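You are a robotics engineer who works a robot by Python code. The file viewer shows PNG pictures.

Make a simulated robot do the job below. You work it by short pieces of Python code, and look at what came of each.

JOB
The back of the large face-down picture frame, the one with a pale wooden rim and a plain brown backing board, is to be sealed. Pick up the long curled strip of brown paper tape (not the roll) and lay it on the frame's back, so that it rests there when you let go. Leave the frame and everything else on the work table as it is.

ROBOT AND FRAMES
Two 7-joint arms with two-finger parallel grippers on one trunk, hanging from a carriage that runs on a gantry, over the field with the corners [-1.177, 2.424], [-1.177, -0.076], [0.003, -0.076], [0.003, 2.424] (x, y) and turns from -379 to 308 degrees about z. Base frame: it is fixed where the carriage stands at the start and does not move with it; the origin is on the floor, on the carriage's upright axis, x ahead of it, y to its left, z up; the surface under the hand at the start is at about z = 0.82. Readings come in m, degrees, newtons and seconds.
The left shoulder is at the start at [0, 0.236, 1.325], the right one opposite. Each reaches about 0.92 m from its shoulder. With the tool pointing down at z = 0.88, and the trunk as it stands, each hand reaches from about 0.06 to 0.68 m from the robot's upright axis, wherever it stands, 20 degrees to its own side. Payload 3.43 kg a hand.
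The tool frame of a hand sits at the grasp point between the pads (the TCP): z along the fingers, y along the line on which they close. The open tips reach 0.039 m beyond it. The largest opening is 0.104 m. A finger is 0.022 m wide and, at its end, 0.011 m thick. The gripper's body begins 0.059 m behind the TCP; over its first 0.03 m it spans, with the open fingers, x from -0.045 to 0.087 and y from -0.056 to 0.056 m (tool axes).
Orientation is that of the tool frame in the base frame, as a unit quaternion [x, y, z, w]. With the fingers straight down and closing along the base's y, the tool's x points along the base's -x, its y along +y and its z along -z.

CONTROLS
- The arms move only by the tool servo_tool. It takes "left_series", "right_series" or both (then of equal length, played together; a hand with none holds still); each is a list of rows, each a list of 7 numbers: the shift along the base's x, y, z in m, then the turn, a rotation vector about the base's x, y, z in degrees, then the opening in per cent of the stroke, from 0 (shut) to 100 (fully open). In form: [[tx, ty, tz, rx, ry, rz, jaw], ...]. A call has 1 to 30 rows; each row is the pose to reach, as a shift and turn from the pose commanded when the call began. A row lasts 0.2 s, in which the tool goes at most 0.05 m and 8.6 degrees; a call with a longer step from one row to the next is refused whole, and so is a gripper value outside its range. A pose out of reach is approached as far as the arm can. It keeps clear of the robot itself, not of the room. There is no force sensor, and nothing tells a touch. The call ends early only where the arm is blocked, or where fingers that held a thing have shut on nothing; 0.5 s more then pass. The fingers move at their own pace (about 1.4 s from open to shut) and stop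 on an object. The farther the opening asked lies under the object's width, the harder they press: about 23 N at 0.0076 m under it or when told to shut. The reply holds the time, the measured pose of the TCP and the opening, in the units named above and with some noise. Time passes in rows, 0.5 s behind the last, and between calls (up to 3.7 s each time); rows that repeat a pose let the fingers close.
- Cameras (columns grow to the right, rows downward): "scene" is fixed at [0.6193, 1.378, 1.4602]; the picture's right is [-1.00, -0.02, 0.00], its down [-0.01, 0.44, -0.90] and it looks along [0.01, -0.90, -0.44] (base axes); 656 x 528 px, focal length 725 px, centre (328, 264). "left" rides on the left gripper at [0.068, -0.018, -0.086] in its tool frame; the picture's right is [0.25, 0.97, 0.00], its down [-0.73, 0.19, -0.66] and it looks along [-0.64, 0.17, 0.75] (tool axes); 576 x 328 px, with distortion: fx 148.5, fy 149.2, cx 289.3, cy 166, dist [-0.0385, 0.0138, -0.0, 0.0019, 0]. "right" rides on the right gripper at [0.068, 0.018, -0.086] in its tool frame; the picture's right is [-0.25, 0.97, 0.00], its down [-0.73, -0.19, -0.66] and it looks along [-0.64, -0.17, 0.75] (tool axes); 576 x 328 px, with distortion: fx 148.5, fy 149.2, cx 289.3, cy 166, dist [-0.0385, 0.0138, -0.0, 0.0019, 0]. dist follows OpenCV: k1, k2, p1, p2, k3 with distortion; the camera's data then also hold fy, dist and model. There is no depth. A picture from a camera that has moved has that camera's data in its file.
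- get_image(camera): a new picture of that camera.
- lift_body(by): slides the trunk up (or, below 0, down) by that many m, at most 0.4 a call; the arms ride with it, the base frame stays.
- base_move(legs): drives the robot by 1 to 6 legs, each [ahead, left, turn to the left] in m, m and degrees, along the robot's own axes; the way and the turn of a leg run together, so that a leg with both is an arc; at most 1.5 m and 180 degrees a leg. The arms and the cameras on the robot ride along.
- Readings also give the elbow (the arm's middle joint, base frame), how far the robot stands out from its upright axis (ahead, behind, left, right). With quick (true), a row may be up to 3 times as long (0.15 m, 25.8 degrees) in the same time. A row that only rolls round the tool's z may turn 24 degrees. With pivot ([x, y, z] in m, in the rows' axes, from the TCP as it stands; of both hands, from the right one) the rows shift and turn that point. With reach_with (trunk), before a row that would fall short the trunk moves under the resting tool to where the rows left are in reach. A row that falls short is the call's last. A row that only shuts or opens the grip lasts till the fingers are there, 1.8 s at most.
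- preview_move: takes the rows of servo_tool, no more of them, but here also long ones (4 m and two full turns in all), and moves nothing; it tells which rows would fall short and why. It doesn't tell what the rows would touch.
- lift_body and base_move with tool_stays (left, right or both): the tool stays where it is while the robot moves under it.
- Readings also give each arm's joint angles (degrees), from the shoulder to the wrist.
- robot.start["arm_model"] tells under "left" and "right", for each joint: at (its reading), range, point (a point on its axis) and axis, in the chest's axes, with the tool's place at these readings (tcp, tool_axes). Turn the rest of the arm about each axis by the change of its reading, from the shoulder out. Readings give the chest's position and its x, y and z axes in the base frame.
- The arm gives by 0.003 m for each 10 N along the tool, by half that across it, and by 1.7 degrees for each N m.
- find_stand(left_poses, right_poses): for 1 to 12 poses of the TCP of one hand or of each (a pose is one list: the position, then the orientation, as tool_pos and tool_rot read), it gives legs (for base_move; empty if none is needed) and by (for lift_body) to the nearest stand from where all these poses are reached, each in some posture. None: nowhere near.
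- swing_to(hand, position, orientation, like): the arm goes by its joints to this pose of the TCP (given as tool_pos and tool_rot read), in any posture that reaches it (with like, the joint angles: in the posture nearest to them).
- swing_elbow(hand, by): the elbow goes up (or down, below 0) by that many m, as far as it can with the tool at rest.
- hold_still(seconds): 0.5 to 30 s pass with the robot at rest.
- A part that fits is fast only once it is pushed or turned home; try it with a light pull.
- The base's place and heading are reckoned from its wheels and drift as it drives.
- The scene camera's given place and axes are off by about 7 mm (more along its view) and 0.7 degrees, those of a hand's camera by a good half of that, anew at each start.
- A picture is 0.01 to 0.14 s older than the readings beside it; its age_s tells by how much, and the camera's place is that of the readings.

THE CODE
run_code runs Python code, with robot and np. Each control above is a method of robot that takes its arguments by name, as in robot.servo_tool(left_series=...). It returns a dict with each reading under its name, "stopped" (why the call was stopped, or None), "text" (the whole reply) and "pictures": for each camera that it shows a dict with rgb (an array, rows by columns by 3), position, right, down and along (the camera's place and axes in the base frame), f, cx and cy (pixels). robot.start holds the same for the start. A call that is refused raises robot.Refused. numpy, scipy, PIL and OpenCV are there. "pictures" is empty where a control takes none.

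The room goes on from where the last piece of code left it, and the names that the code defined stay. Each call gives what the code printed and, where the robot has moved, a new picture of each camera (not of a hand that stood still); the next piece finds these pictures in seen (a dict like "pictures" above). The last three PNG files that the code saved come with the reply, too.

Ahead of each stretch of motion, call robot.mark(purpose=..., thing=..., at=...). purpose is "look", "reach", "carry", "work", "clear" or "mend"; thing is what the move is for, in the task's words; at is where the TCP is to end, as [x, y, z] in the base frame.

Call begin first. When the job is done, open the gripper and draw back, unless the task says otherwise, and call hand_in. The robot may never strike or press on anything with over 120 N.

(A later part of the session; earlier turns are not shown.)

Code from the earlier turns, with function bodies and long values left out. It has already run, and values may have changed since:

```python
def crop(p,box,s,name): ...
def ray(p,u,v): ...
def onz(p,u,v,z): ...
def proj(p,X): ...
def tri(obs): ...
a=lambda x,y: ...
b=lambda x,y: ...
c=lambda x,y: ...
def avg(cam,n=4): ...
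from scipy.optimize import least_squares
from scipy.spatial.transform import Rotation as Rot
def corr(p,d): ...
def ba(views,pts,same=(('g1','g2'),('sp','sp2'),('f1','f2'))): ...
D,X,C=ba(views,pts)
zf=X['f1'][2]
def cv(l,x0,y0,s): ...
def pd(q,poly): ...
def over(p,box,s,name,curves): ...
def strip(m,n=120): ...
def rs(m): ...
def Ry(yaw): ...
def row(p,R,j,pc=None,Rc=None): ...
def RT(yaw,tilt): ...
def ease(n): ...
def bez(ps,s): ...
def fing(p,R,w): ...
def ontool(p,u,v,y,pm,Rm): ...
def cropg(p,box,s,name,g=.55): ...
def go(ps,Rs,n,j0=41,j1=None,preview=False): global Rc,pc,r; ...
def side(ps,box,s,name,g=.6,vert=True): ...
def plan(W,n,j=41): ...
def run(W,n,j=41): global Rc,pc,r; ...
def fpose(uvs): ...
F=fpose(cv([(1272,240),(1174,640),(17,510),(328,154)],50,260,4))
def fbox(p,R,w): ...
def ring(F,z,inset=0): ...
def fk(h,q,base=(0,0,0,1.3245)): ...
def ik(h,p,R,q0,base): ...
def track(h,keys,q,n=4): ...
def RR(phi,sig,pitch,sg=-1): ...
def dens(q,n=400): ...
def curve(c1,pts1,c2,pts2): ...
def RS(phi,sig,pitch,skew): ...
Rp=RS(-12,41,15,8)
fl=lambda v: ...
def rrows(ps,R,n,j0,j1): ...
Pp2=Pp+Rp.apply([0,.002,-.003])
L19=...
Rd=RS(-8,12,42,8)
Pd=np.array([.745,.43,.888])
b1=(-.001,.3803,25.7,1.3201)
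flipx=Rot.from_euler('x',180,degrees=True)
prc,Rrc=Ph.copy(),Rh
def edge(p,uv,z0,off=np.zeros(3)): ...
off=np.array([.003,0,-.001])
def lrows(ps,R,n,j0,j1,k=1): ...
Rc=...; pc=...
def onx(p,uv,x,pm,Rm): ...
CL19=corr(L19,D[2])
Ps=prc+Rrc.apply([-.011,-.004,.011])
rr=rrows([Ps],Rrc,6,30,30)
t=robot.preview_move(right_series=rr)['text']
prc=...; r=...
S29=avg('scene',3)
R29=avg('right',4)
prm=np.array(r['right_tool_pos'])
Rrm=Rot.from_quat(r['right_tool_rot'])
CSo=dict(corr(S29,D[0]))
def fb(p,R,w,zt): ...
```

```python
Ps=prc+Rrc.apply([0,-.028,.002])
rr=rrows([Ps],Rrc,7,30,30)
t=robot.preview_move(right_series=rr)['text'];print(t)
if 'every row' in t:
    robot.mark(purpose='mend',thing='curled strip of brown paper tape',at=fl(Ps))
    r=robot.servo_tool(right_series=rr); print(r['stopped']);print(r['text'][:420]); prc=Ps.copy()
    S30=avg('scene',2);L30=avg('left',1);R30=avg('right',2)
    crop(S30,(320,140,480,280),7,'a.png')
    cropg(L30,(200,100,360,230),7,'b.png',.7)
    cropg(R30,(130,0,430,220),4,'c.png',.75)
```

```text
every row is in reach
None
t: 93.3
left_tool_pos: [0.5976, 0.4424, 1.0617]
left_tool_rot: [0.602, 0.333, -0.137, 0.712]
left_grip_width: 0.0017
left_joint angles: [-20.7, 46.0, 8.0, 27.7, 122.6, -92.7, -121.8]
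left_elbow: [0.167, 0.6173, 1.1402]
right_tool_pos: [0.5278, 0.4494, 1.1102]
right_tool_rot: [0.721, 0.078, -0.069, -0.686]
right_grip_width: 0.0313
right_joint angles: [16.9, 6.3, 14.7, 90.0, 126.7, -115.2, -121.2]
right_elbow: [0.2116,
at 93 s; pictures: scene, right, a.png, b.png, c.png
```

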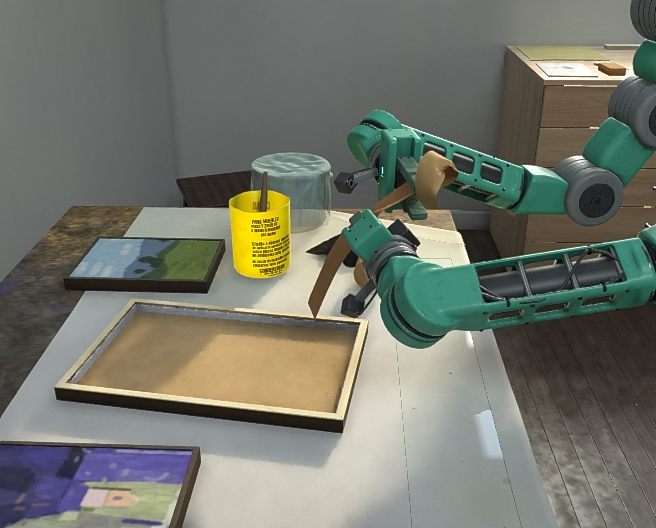

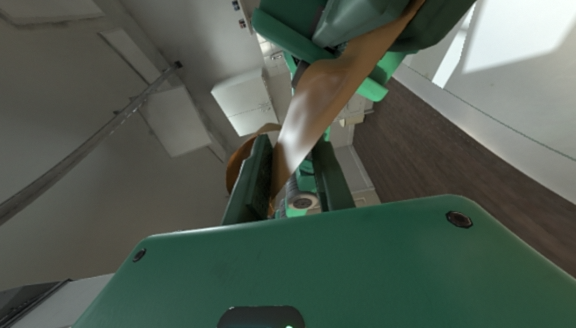

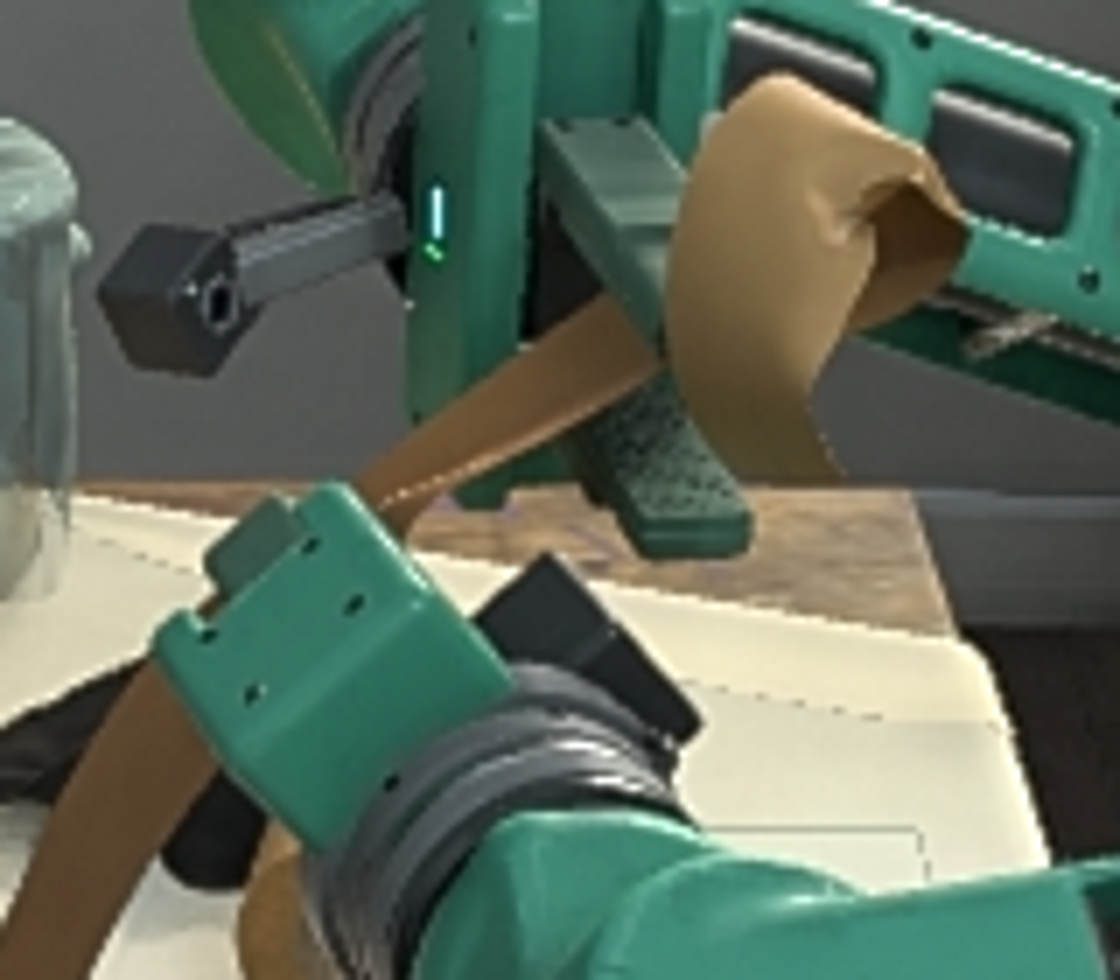

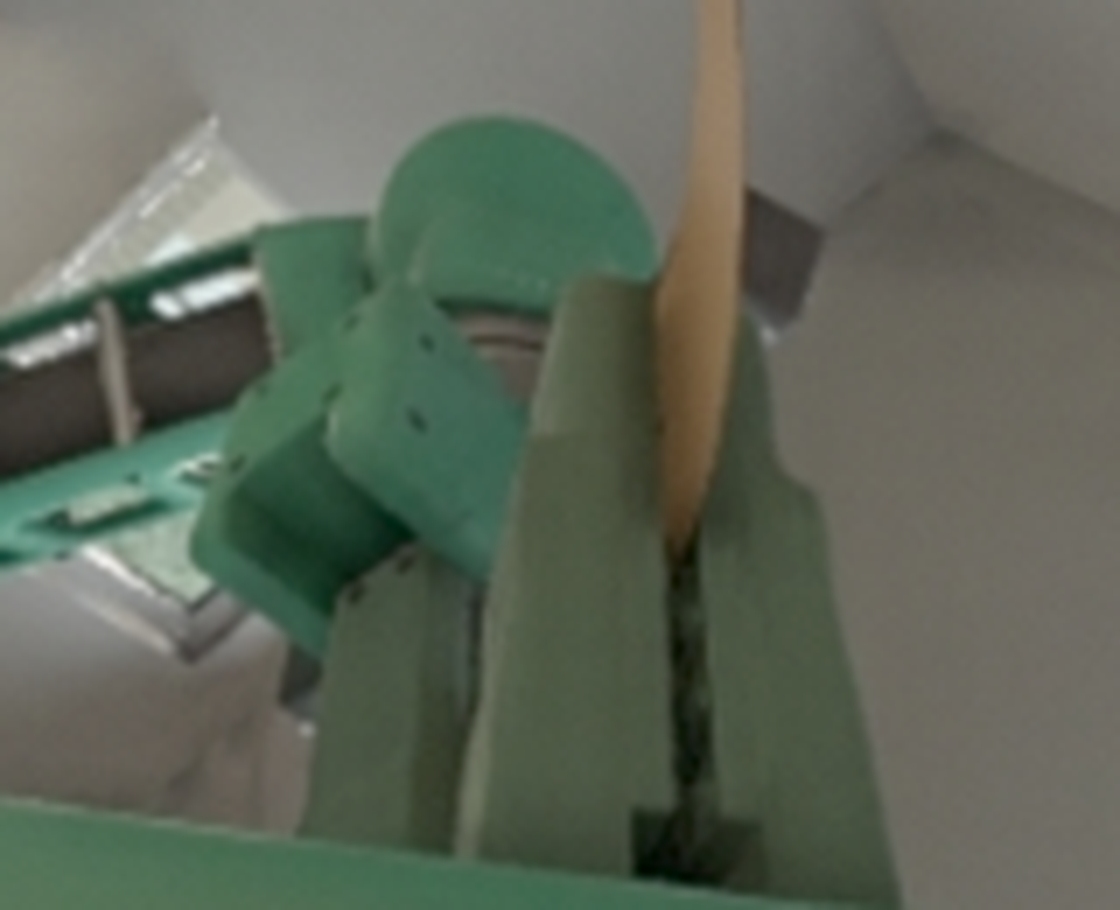

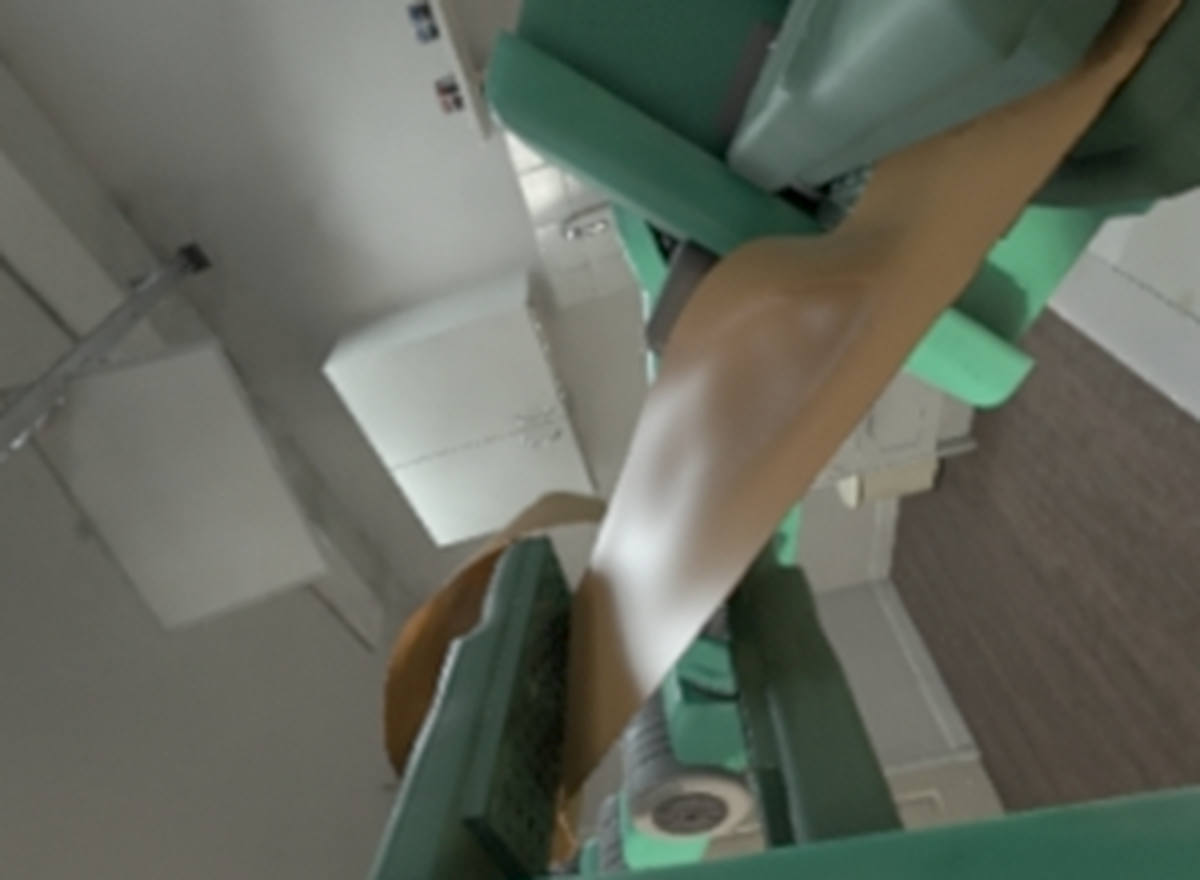

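```python
Ps=prc+Rrc.apply([-.105,-.085,.0]); print(Ps)
rr=rrows([Ps],Rrc,14,30,30)
t=robot.preview_move(right_series=rr)['text'];print(t)
if 'every row' in t:
    robot.mark(purpose='mend',thing='curled strip of brown paper tape',at=fl(Ps))
    r=robot.servo_tool(right_series=rr); print(r['stopped']);print(r['text'][:420]); prc=Ps.copy()
    S31=avg('scene',1);L31=avg('left',1);R31=avg('right',1)
    crop(S31,(290,60,560,340),4,'a.png')
    cropg(L31,(130,0,430,220),4,'b.png',.75)
    cropg(R31,(130,0,430,220),4,'c.png',.75)
```

```text
[0.4218 0.4321 1.1943]
every row is in reach
None
t: 96.5
left_tool_pos: [0.5972, 0.4425, 1.062]
left_tool_rot: [0.602, 0.333, -0.137, 0.713]
left_grip_width: 0.0017
left_joint angles: [-20.7, 46.0, 8.0, 27.7, 122.7, -92.9, -121.7]
left_elbow: [0.167, 0.6173, 1.1402]
right_tool_pos: [0.4241, 0.4309, 1.1947]
right_tool_rot: [0.721, 0.077, -0.068, -0.685]
right_grip_width: 0.0308
right_joint angles: [17.1, -9.9, 22.7, 113.8, 128.1, -115.8, -105.3]
right_elbow: [0.1426
at 97 s; pictures: scene, right, a.png, b.png, c.png
```

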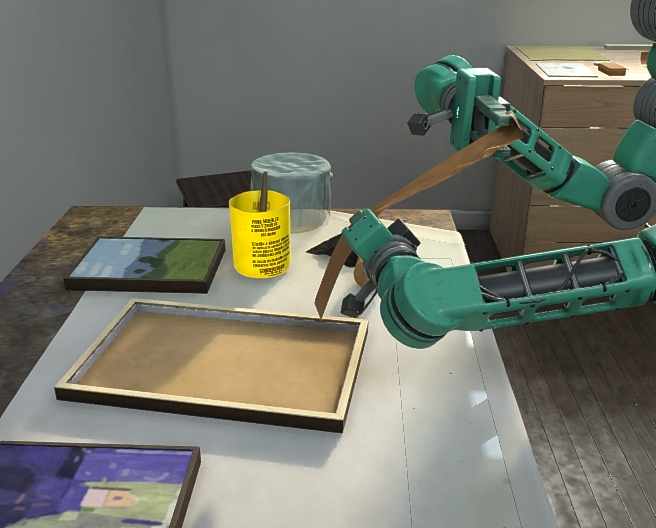

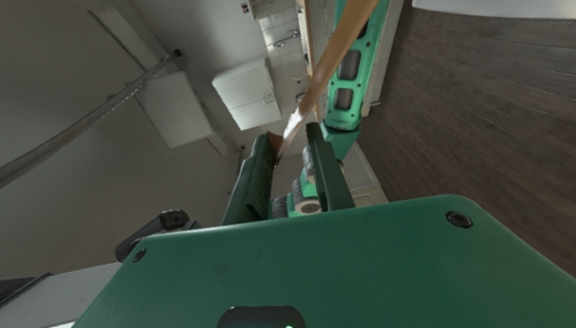

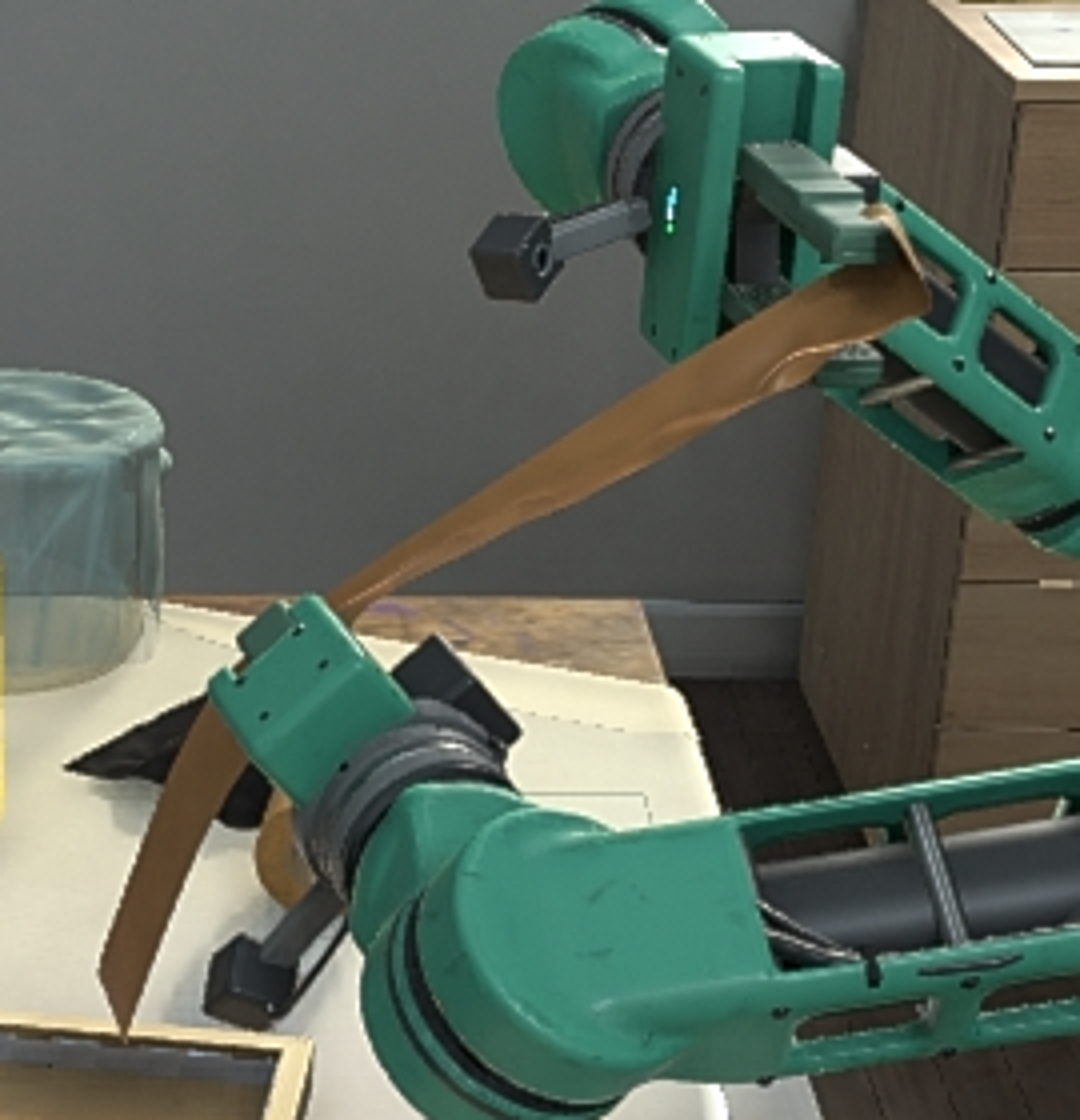

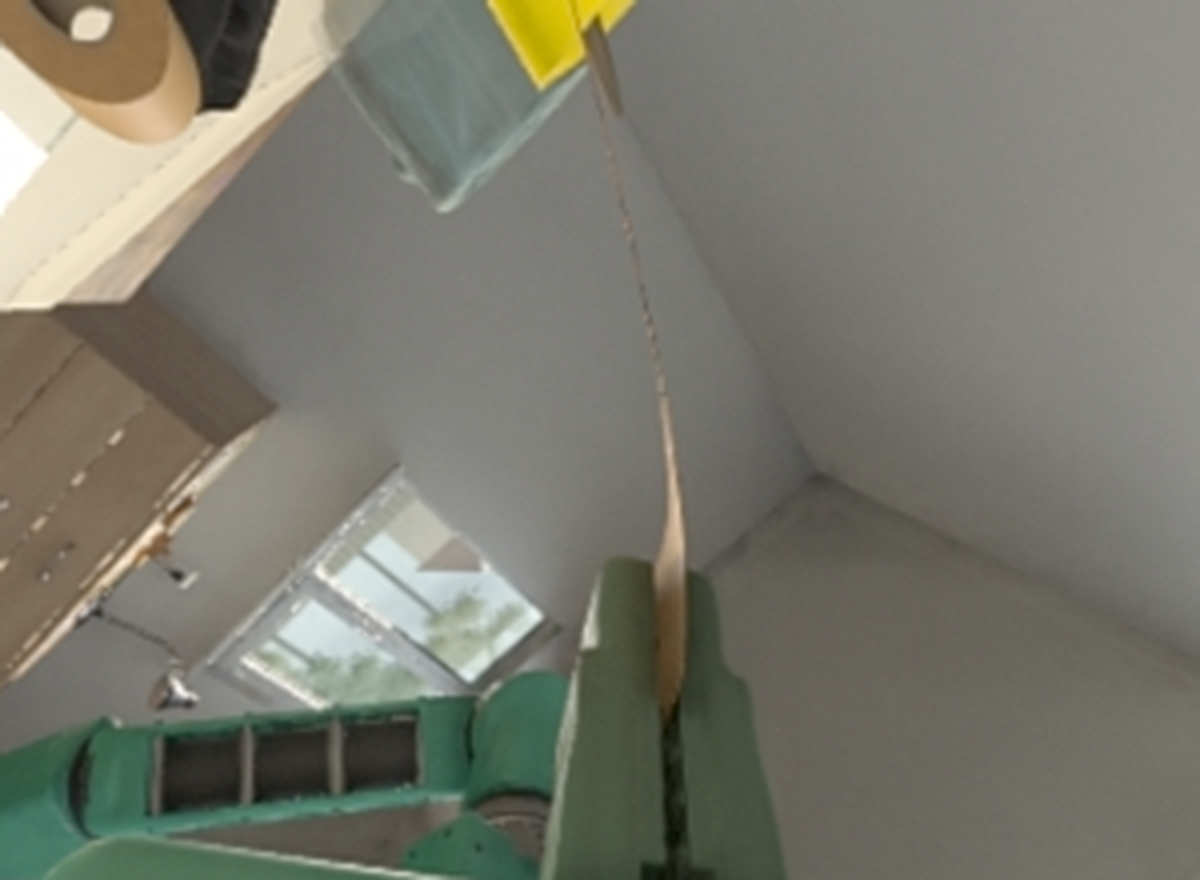

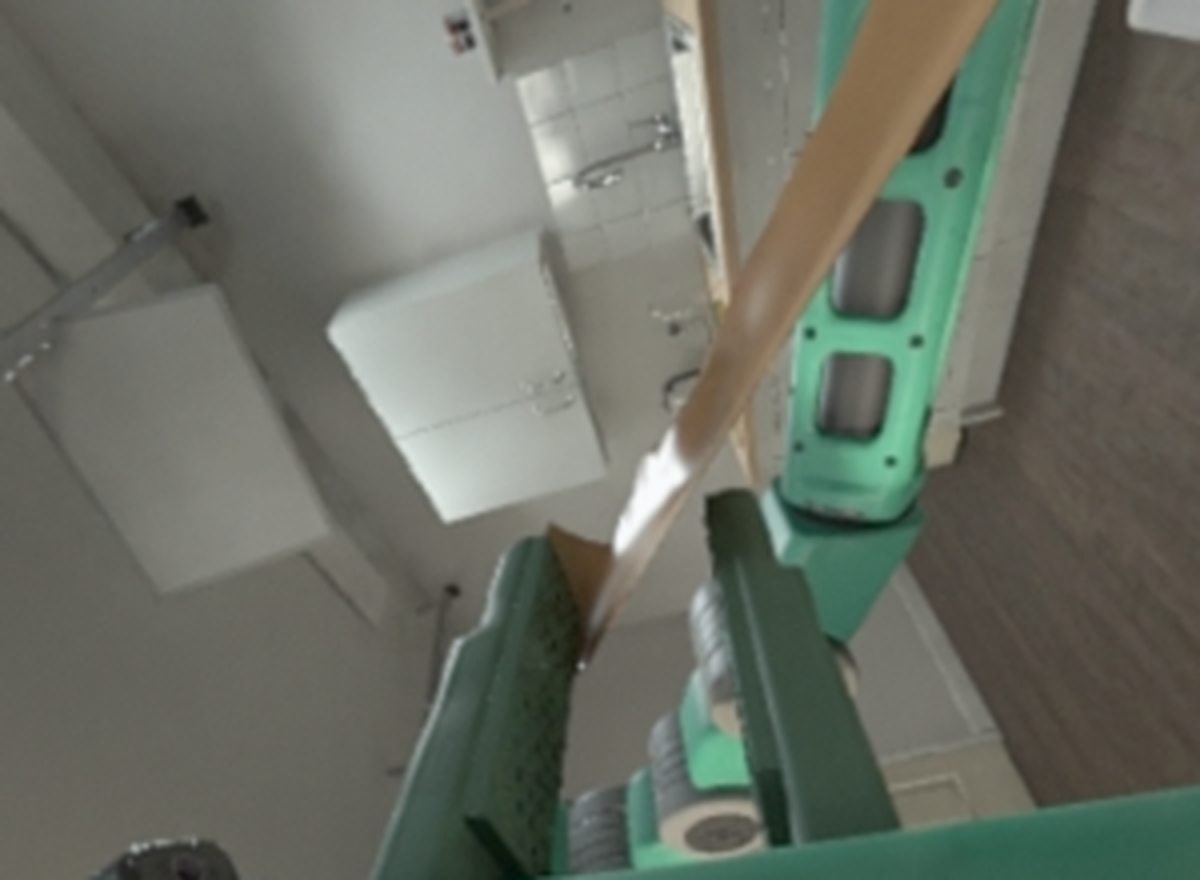

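```python
Ps=prc+Rrc.apply([-.040,-.034,-.004]); print(Ps)
rr=rrows([Ps],Rrc,7,30,30)
t=robot.preview_move(right_series=rr)['text'];print(t)
if 'every row' in t:
    robot.mark(purpose='mend',thing='curled strip of brown paper tape',at=fl(Ps))
    r=robot.servo_tool(right_series=rr); print(r['stopped']);print(r['text'][:420]); prc=Ps.copy()
    S32=avg('scene',1);L32=avg('left',1);R32=avg('right',1)
    crop(S32,(290,60,560,340),4,'a.png')
    cropg(L32,(130,0,430,220),4,'b.png',.75)
```

```text
[0.3829 0.4216 1.2281]
every row is in reach
None
t: 98.4
left_tool_pos: [0.5979, 0.4423, 1.0611]
left_tool_rot: [0.603, 0.333, -0.136, 0.712]
left_grip_width: 0.0017
left_joint angles: [-20.7, 46.0, 7.9, 27.6, 122.5, -92.6, -121.8]
left_elbow: [0.167, 0.6173, 1.1402]
right_tool_pos: [0.3817, 0.4208, 1.2279]
right_tool_rot: [0.721, 0.078, -0.068, -0.686]
right_grip_width: 0.0315
right_joint angles: [17.9, -14.7, 25.6, 121.9, 129.7, -116.7, -98.6]
right_elbow: [0.128
at 99 s; pictures: scene, right, a.png, b.png
```

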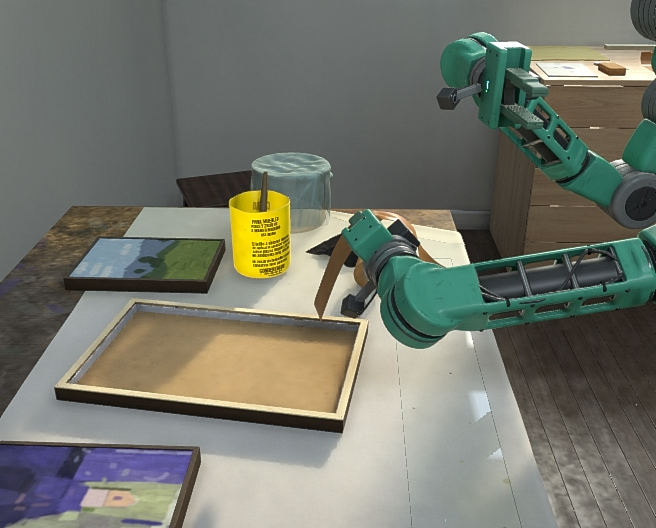

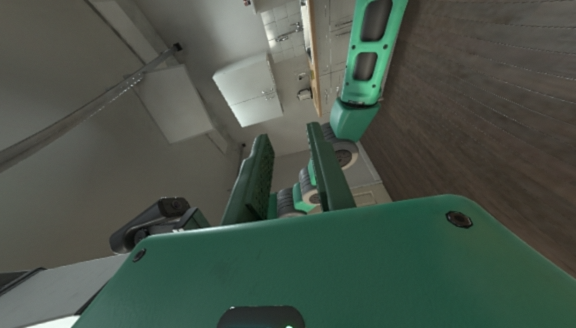

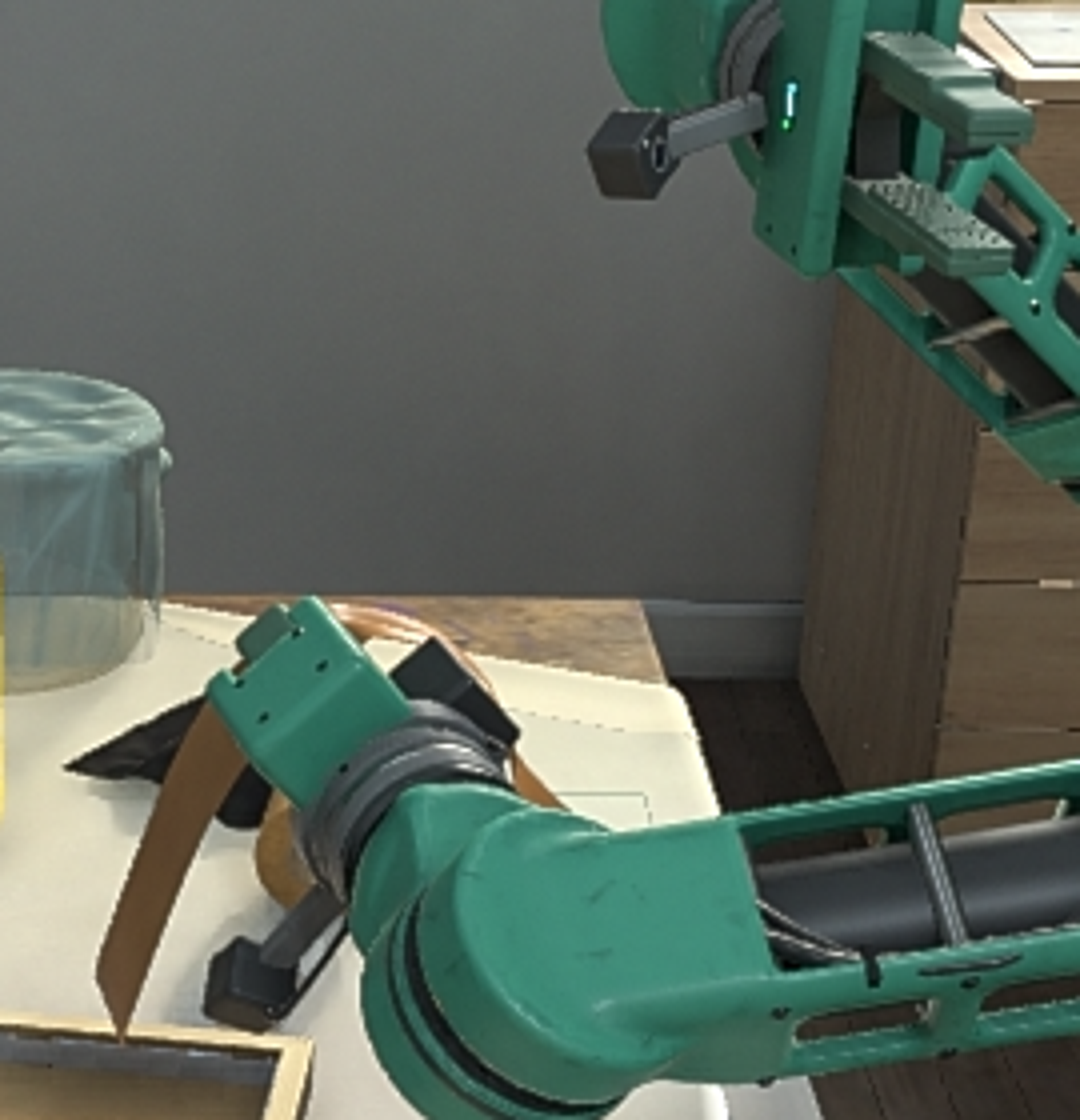

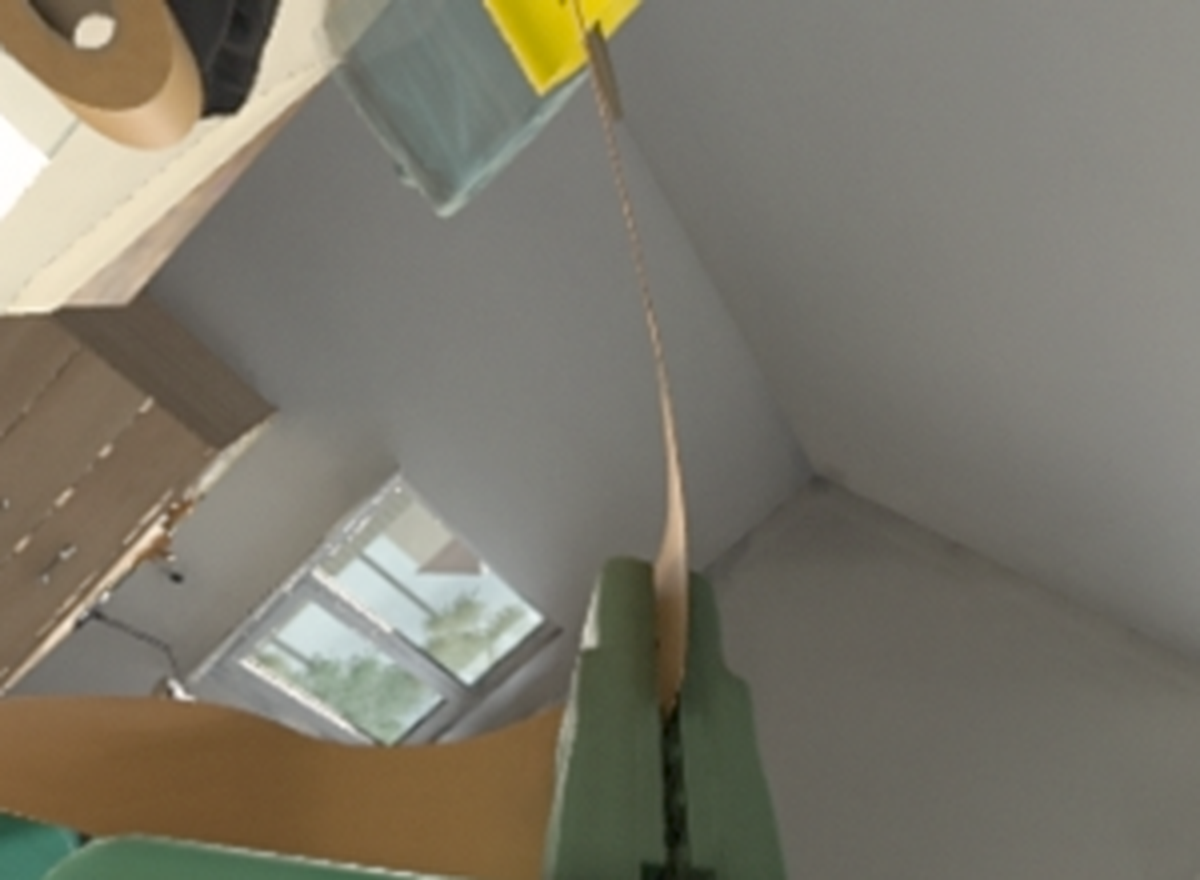

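```python
ql=np.array(r['left_joint angles'])
def RLf(phi,sig,pitch): return RR(phi,sig,-pitch,1)*flipx
s=least_squares(lambda a:(RLf(*a)*Rc.inv()).as_rotvec(degrees=True),[20,40,0]);print(s.x,s.fun)
for hd in (-50,-58):
    b2=(0,.38,hd,1.318)
    track('left',[(pc,Rc,b1),(pc,Rc,b2),([.72,.42,1.11],RLf(5,15,10),b2),([.80,.42,.97],RLf(5,-10,25),b2),([.84,.42,.875],RLf(5,0,45),b2),([.83,.49,.875],RLf(5,0,55),b2),([.69,.62,.86],RLf(-4,0,80),b2)],ql,3)
```

```text
[15.6905 39.904  -3.7914] [-0. -0. -0.]
left [  68.  -22.   27.   96.  128. -109.  -93.] err 0.0 elbow [0.17 0.53 1.01] wrist [0.53 0.65 1.05]
left [  61.   14.   25.   69.  128. -126. -103.] err 0.0 elbow [0.35 0.56 1.06] wrist [0.71 0.63 1.15]
left [  58.   30.   10.   53.  100. -109. -153.] err 0.0 elbow [0.39 0.56 1.08] wrist [0.77 0.61 1.06]
left [  53.   65.  -13.   19.   73.  -90. -166.] err 1.8 elbow [0.48 0.55 1.18] wrist [0.82 0.57 1.03]
left [  57.   54.   -6.   33.   67. -102. -155.] err 0.0 elbow [0.46 0.57 1.14] wrist [0.82 0.61 1.05]
left [  64.   17.    9.   76.   58. -131. -148.] err 0.0 elbow [0.33 0.57 1.03] wrist [0.69 0.66 1.07]
left [  81.  -24.   27.   98.  132. -116.  -90.] err 0.0 elbow [0.18 0.5  1.01] wrist [0.53 0.65 1.05]
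left [  72.   11.   26.   73.  132. -131.  -99.] err 0.0 elbow [0.35 0.54 1.05] wrist [0.71 0.63 1.15]
left [  69.   26.   11.   57.  103. -114. -150.] err 0.0 elbow [0.4  0.54 1.07] wrist [0.77 0.61 1.06]
left [  64.   49.   -2.   33.   76. -101. -157.] err 0.0 elbow [0.46 0.53 1.13] wrist [0.83 0.57 1.03]
left [  68.   44.    2.   39.   69. -108. -152.] err 0.0 elbow [0.45 0.55 1.12] wrist [0.82 0.61 1.05]
left [  75.   12.   15.   75.   58. -133. -150.] err 0.0 elbow [0.33 0.55 1.03] wrist [0.69 0.66 1.07]
at 99 s; pictures: none, as the robot has not moved
```

```python
robot.mark(purpose='carry',thing='curled strip of brown paper tape',at=[.82,.43,.88])
r=robot.base_move(legs=[[0,0,-84]],tool_stays='left'); print(r['stopped']);print(r['text'])
pc=np.array(r['left_tool_pos']);Rc=Rot.from_quat(r['left_tool_rot'])
```

```text
None
t: 111.8
left_tool_pos: [0.5965, 0.4432, 1.0621]
left_tool_rot: [0.603, 0.335, -0.138, 0.711]
left_grip_width: 0.0017
left_joint angles: [81.7, -27.0, 34.0, 93.3, 132.6, -116.4, -90.5]
left_elbow: [0.1872, 0.4929, 1.0198]
right_tool_pos: [0.08, 0.0011, 1.2293]
right_tool_rot: [0.588, -0.424, 0.408, -0.555]
right_grip_width: 0.0315
right_joint angles: [17.9, -13.0, 22.6, 123.5, 129.7, -116.7, -98.4]
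right_elbow: [-0.196, 0.2276, 1.0097]
trunk travel left (down, up): [-0.333, 0.307]
robot x, y, heading: [0.003, 0.38, -58.1]
stands out: [0.433, 0.11, 0.659, 0.392]
chest position: [-0.0004, 0.3798, 1.321]
chest axes: [[0.5246, -0.8513, 0.0], [0.8513, 0.5246, -0.0001], [0.0001, 0.0, 1.0]]
at 112 s; pictures: scene, right
```

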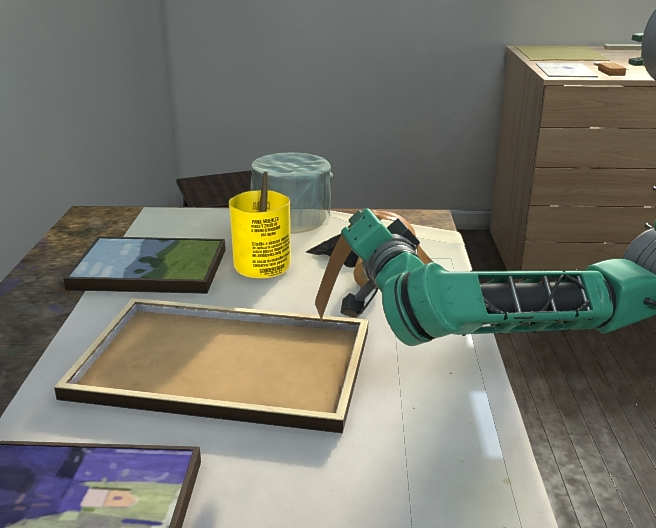

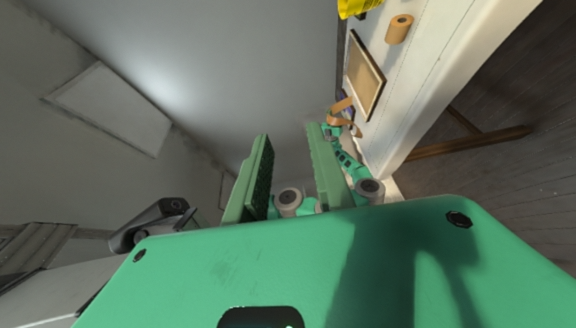

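```python
R33=avg('right',3);CR33=corr(R33,D[1])
over(CR33,(315,20,405,150),8,'a.png',[ring(F,zf)])
for uv in [(361,135),(357,130),(350,125),(349,99)]:
    o,d=ray(CR33,*uv); n=np.array([-.27,.96,0]); print(uv,o+d*((pc-o)@n)/(d@n))
```

```text
(361, 135) [0.3728 0.3803 0.9975]
(357, 130) [0.409  0.3905 0.9976]
(350, 125) [0.4543 0.4032 1.0082]
(349, 99) [0.6961 0.4712 0.9234]
at 113 s; pictures: a.png
```

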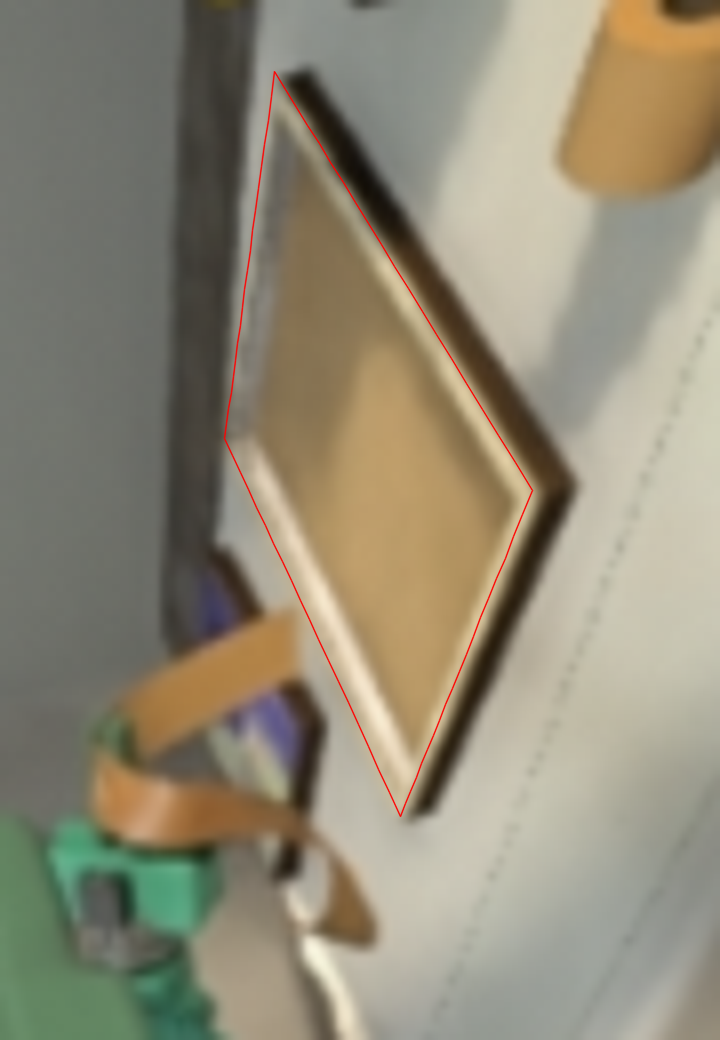

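```python
Pn=np.array([.82,.41,1.06]);Rn=RLf(-8,15,10)
rows=lrows([[.70,.43,1.09],Pn],Rn,14,0,0)
t=robot.preview_move(left_series=rows+[row([.83,.40,.878],RLf(-10,0,42),0,pc,Rc)])['text'];print(t)
if 'every row' in t:
    robot.mark(purpose='carry',thing='curled strip of brown paper tape',at=[.82,.41,.88])
    r=robot.servo_tool(left_series=rows); print(r['stopped']);print(r['text'][:230]); pc,Rc=Pn.copy(),Rn
    S34=avg('scene',1);L34=avg('left',1);R34=avg('right',2)
    crop(S34,(40,180,400,445),3,'a.png')
    over(corr(R34,D[1]),(315,20,405,150),8,'b.png',[ring(F,zf)])
```

```text
left hand would fall short: row 15 (row 15: the arm is stretched; short by 0.171 m and 34.0 degrees; the last pose is in reach with the trunk moved by -0.05 m; with reach_with the robot looks for a place from which the rows are in reach)
at 113 s; pictures: scene
```

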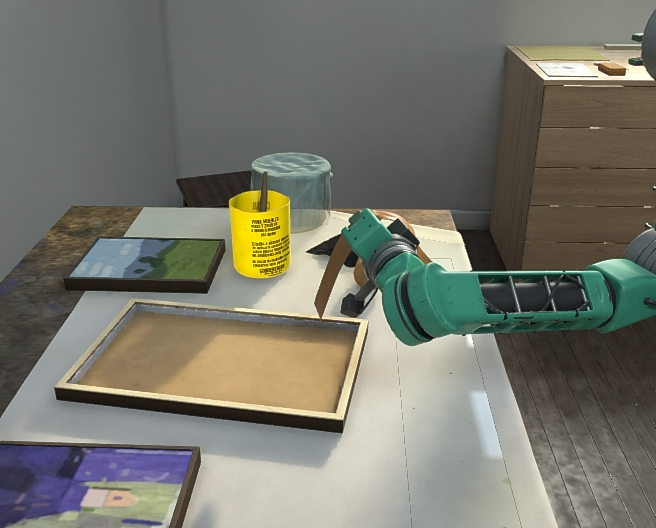

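```python
Pn=np.array([.80,.41,1.05]);Rn=RLf(0,15,10)
rows=lrows([[.70,.43,1.085],Pn],Rn,13,0,0)
t=robot.preview_move(left_series=rows+[row([.82,.41,.878],RLf(0,0,42),0,pc,Rc)])['text'];print(t)
if 'every row' in t:
    robot.mark(purpose='carry',thing='curled strip of brown paper tape',at=[.82,.41,.88])
    r=robot.servo_tool(left_series=rows); print(r['stopped']);print(r['text'][:230]); pc,Rc=Pn.copy(),Rn
    S34=avg('scene',1);L34=avg('left',1);R34=avg('right',2)
    crop(S34,(40,180,400,445),3,'a.png')
    over(corr(R34,D[1]),(315,20,405,150),8,'b.png',[ring(F,zf)])
```

```text
every row is in reach
None
t: 116.2
left_tool_pos: [0.8012, 0.4101, 1.0478]
left_tool_rot: [0.76, 0.085, -0.101, 0.637]
left_grip_width: 0.0017
left_joint angles: [69.3, 36.0, 15.5, 39.1, 127.2, -129.9, -119.3]
left_elbow: [0.4404, 0.5491, 1.118]
right_tool
at 117 s; pictures: scene, left, a.png, b.png
```

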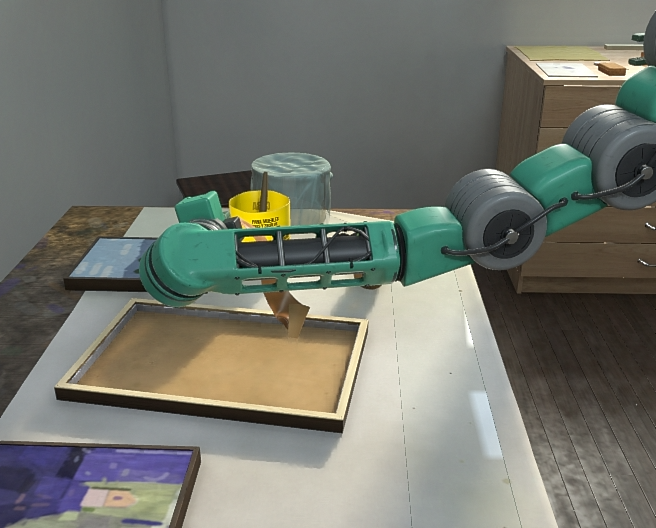

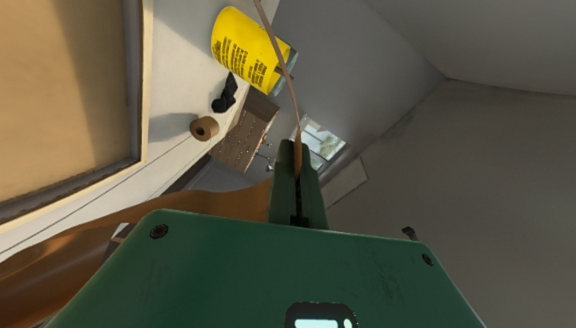

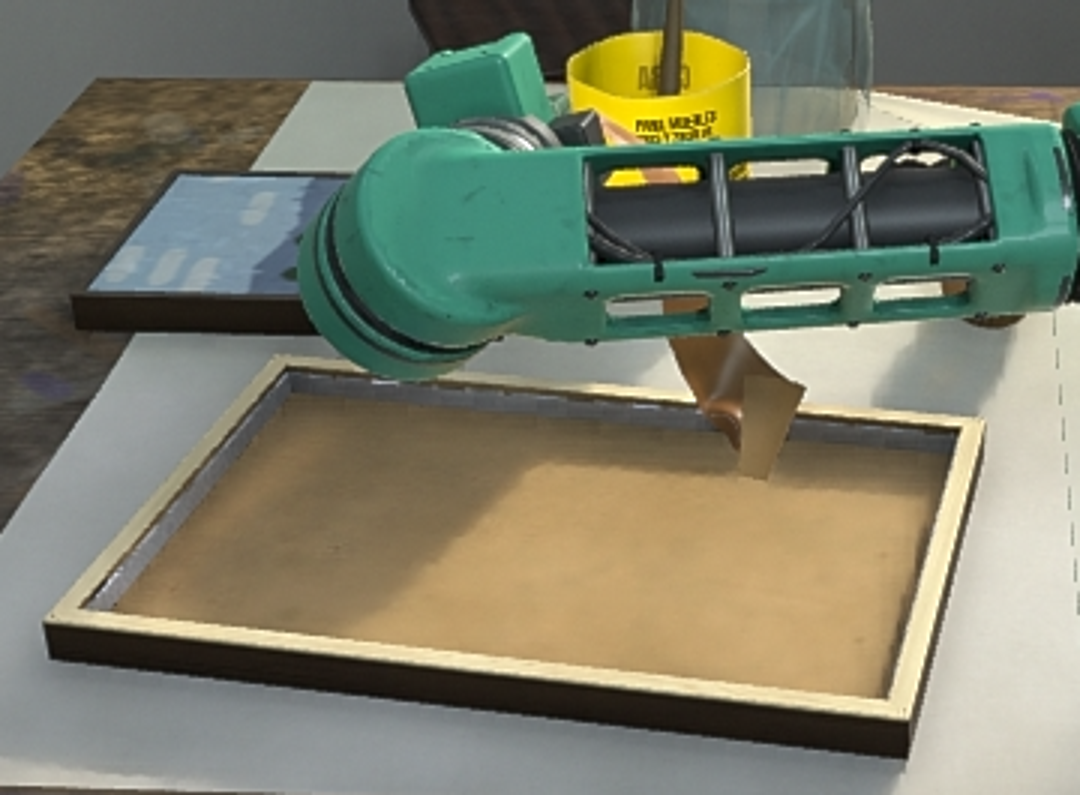

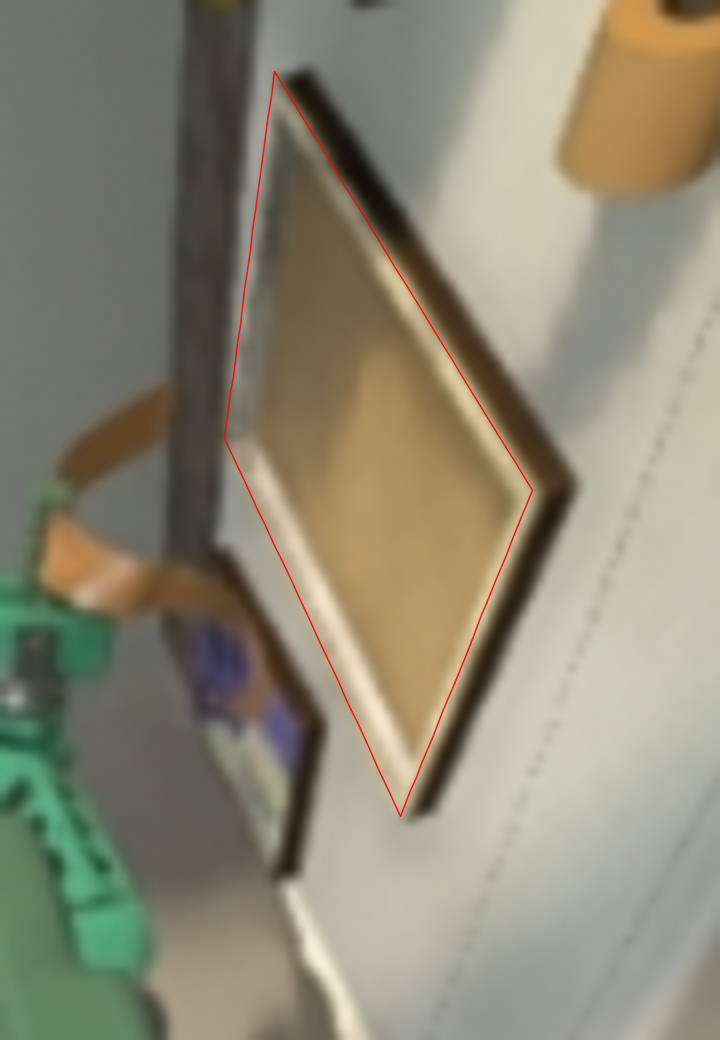

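```python
CR34=corr(R34,D[1])
print('curl end',tri([(C['S'],40+755/3,180+477/3),(CR34,315+255/8,20+715/8)]))
Pd2=np.array([.822,.392,.876]);Rd2=RLf(0,-3,42)
rows=lrows([[.785,.395,.95],Pd2],Rd2,14,0,0)
t=robot.preview_move(left_series=rows+[row([.83,.47,.876],RLf(0,-3,52),30,pc,Rc)])['text'];print(t)
if 'every row' in t:
    robot.mark(purpose='carry',thing='curled strip of brown paper tape',at=fl(Pd2))
    r=robot.servo_tool(left_series=rows); print(r['stopped']);print(r['text'][:230]); pc,Rc=Pd2.copy(),Rd2
    S35=avg('scene',1);L35=avg('left',1);R35=avg('right',2)
    crop(S35,(40,220,380,445),4,'a.png')
    over(corr(R35,D[1]),(315,20,405,150),8,'b.png',[])
```

```text
curl end (array([0.6951, 0.5372, 0.9289]), [np.float64(0.000601446658807157), np.float64(0.0006014466588071846)])
every row is in reach
None
t: 120.5
left_tool_pos: [0.8225, 0.3922, 0.8756]
left_tool_rot: [0.913, -0.01, 0.024, 0.408]
left_grip_width: 0.0017
left_joint angles: [62.8, 42.5, 2.2, 36.7, 80.5, -103.1, -159.4]
left_elbow: [0.4507, 0.5194, 1.1092]
right_tool_
at 121 s; pictures: scene, left, a.png, b.png
```

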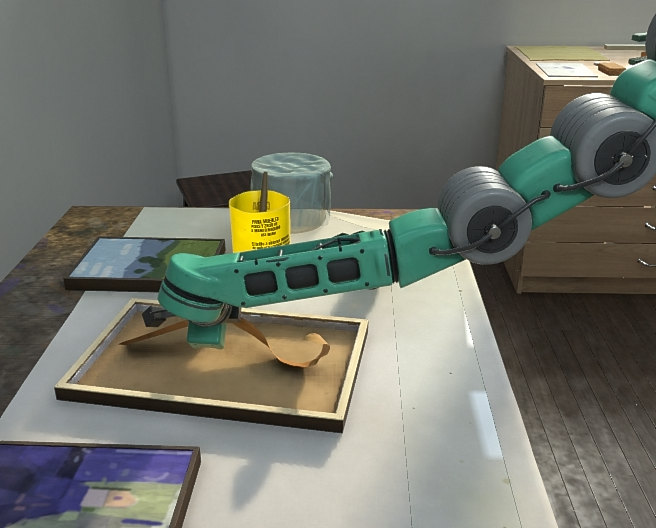

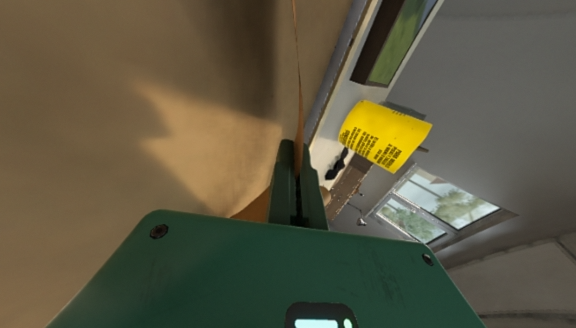

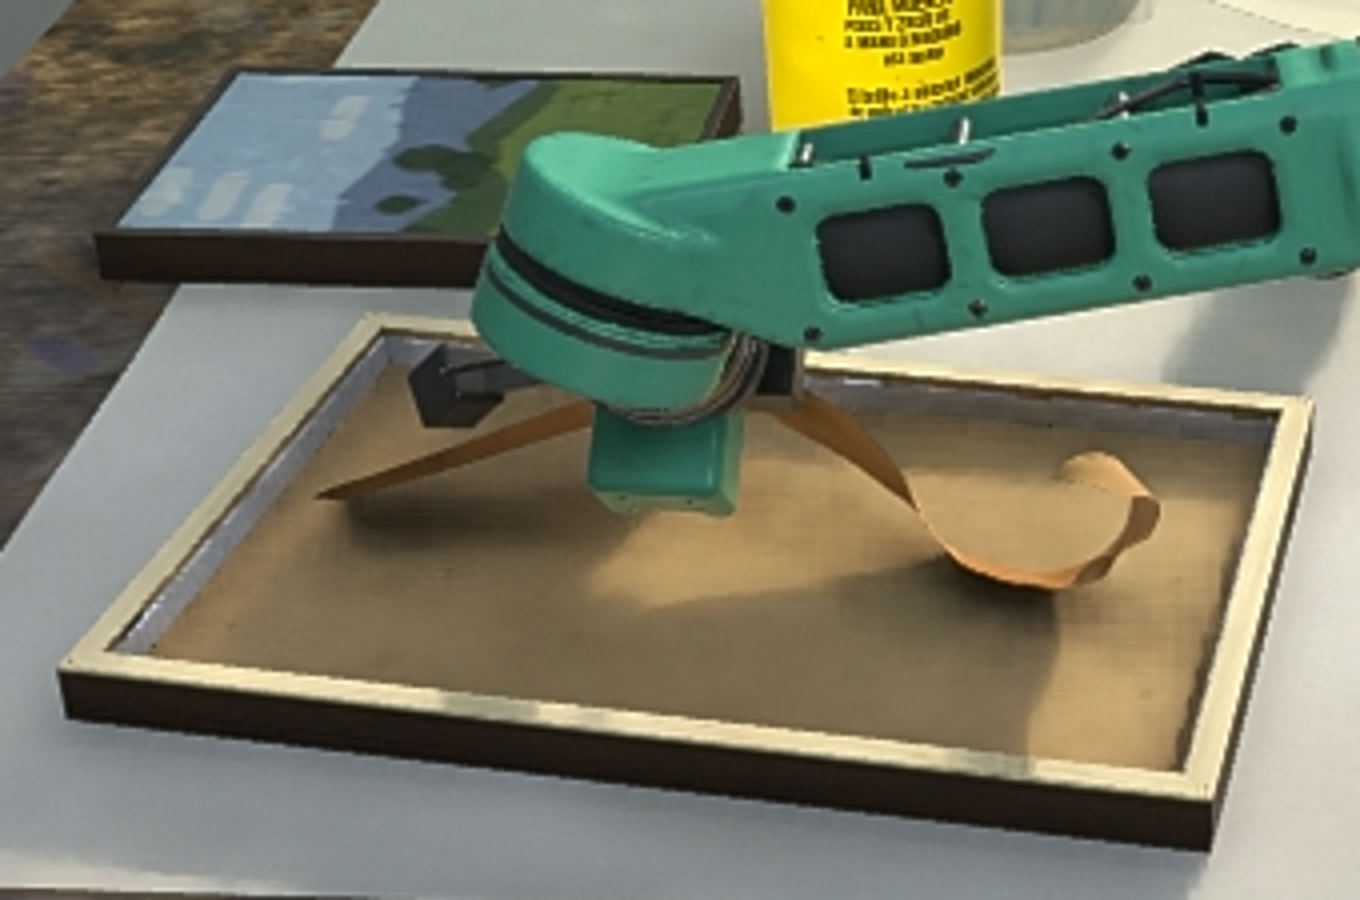

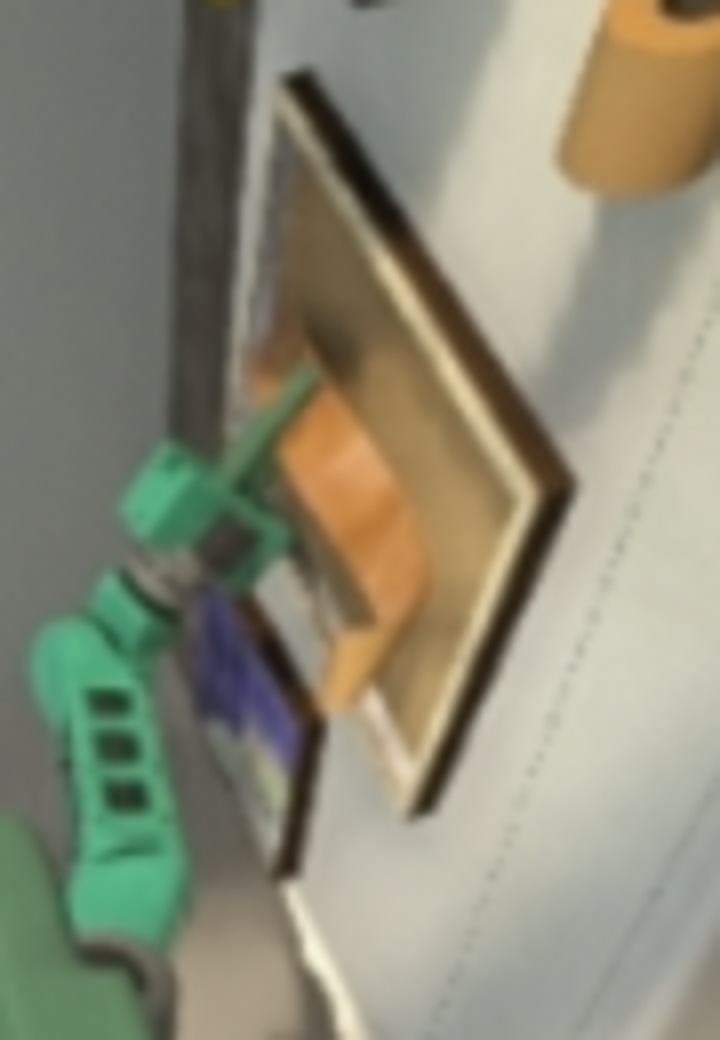

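```python
Pe2=np.array([.828,.47,.877]);Re2=RLf(0,-3,55)
rows=[row(pc,Rc,30,pc,Rc)]+lrows([Pe2],Re2,9,30,30)
robot.mark(purpose='clear',thing='curled strip of brown paper tape',at=fl(Pe2))
r=robot.servo_tool(left_series=rows); print(r['stopped']);print(r['text'][:230]); pc,Rc=Pe2.copy(),Re2
S36=avg('scene',1);L36=avg('left',1);R36=avg('right',2)
crop(S36,(40,220,380,445),4,'a.png')
over(corr(R36,D[1]),(315,20,405,150),8,'b.png',[])
cropg(L36,(100,0,500,230),3,'c.png',.8)
```

```text
None
t: 123.7
left_tool_pos: [0.8299, 0.4692, 0.8768]
left_tool_rot: [0.954, -0.008, 0.024, 0.3]
left_grip_width: 0.0317
left_joint angles: [66.5, 43.1, 4.2, 38.0, 69.2, -107.4, -156.9]
left_elbow: [0.4542, 0.5374, 1.1188]
right_tool_p
at 125 s; pictures: scene, left, a.png, b.png, c.png
```

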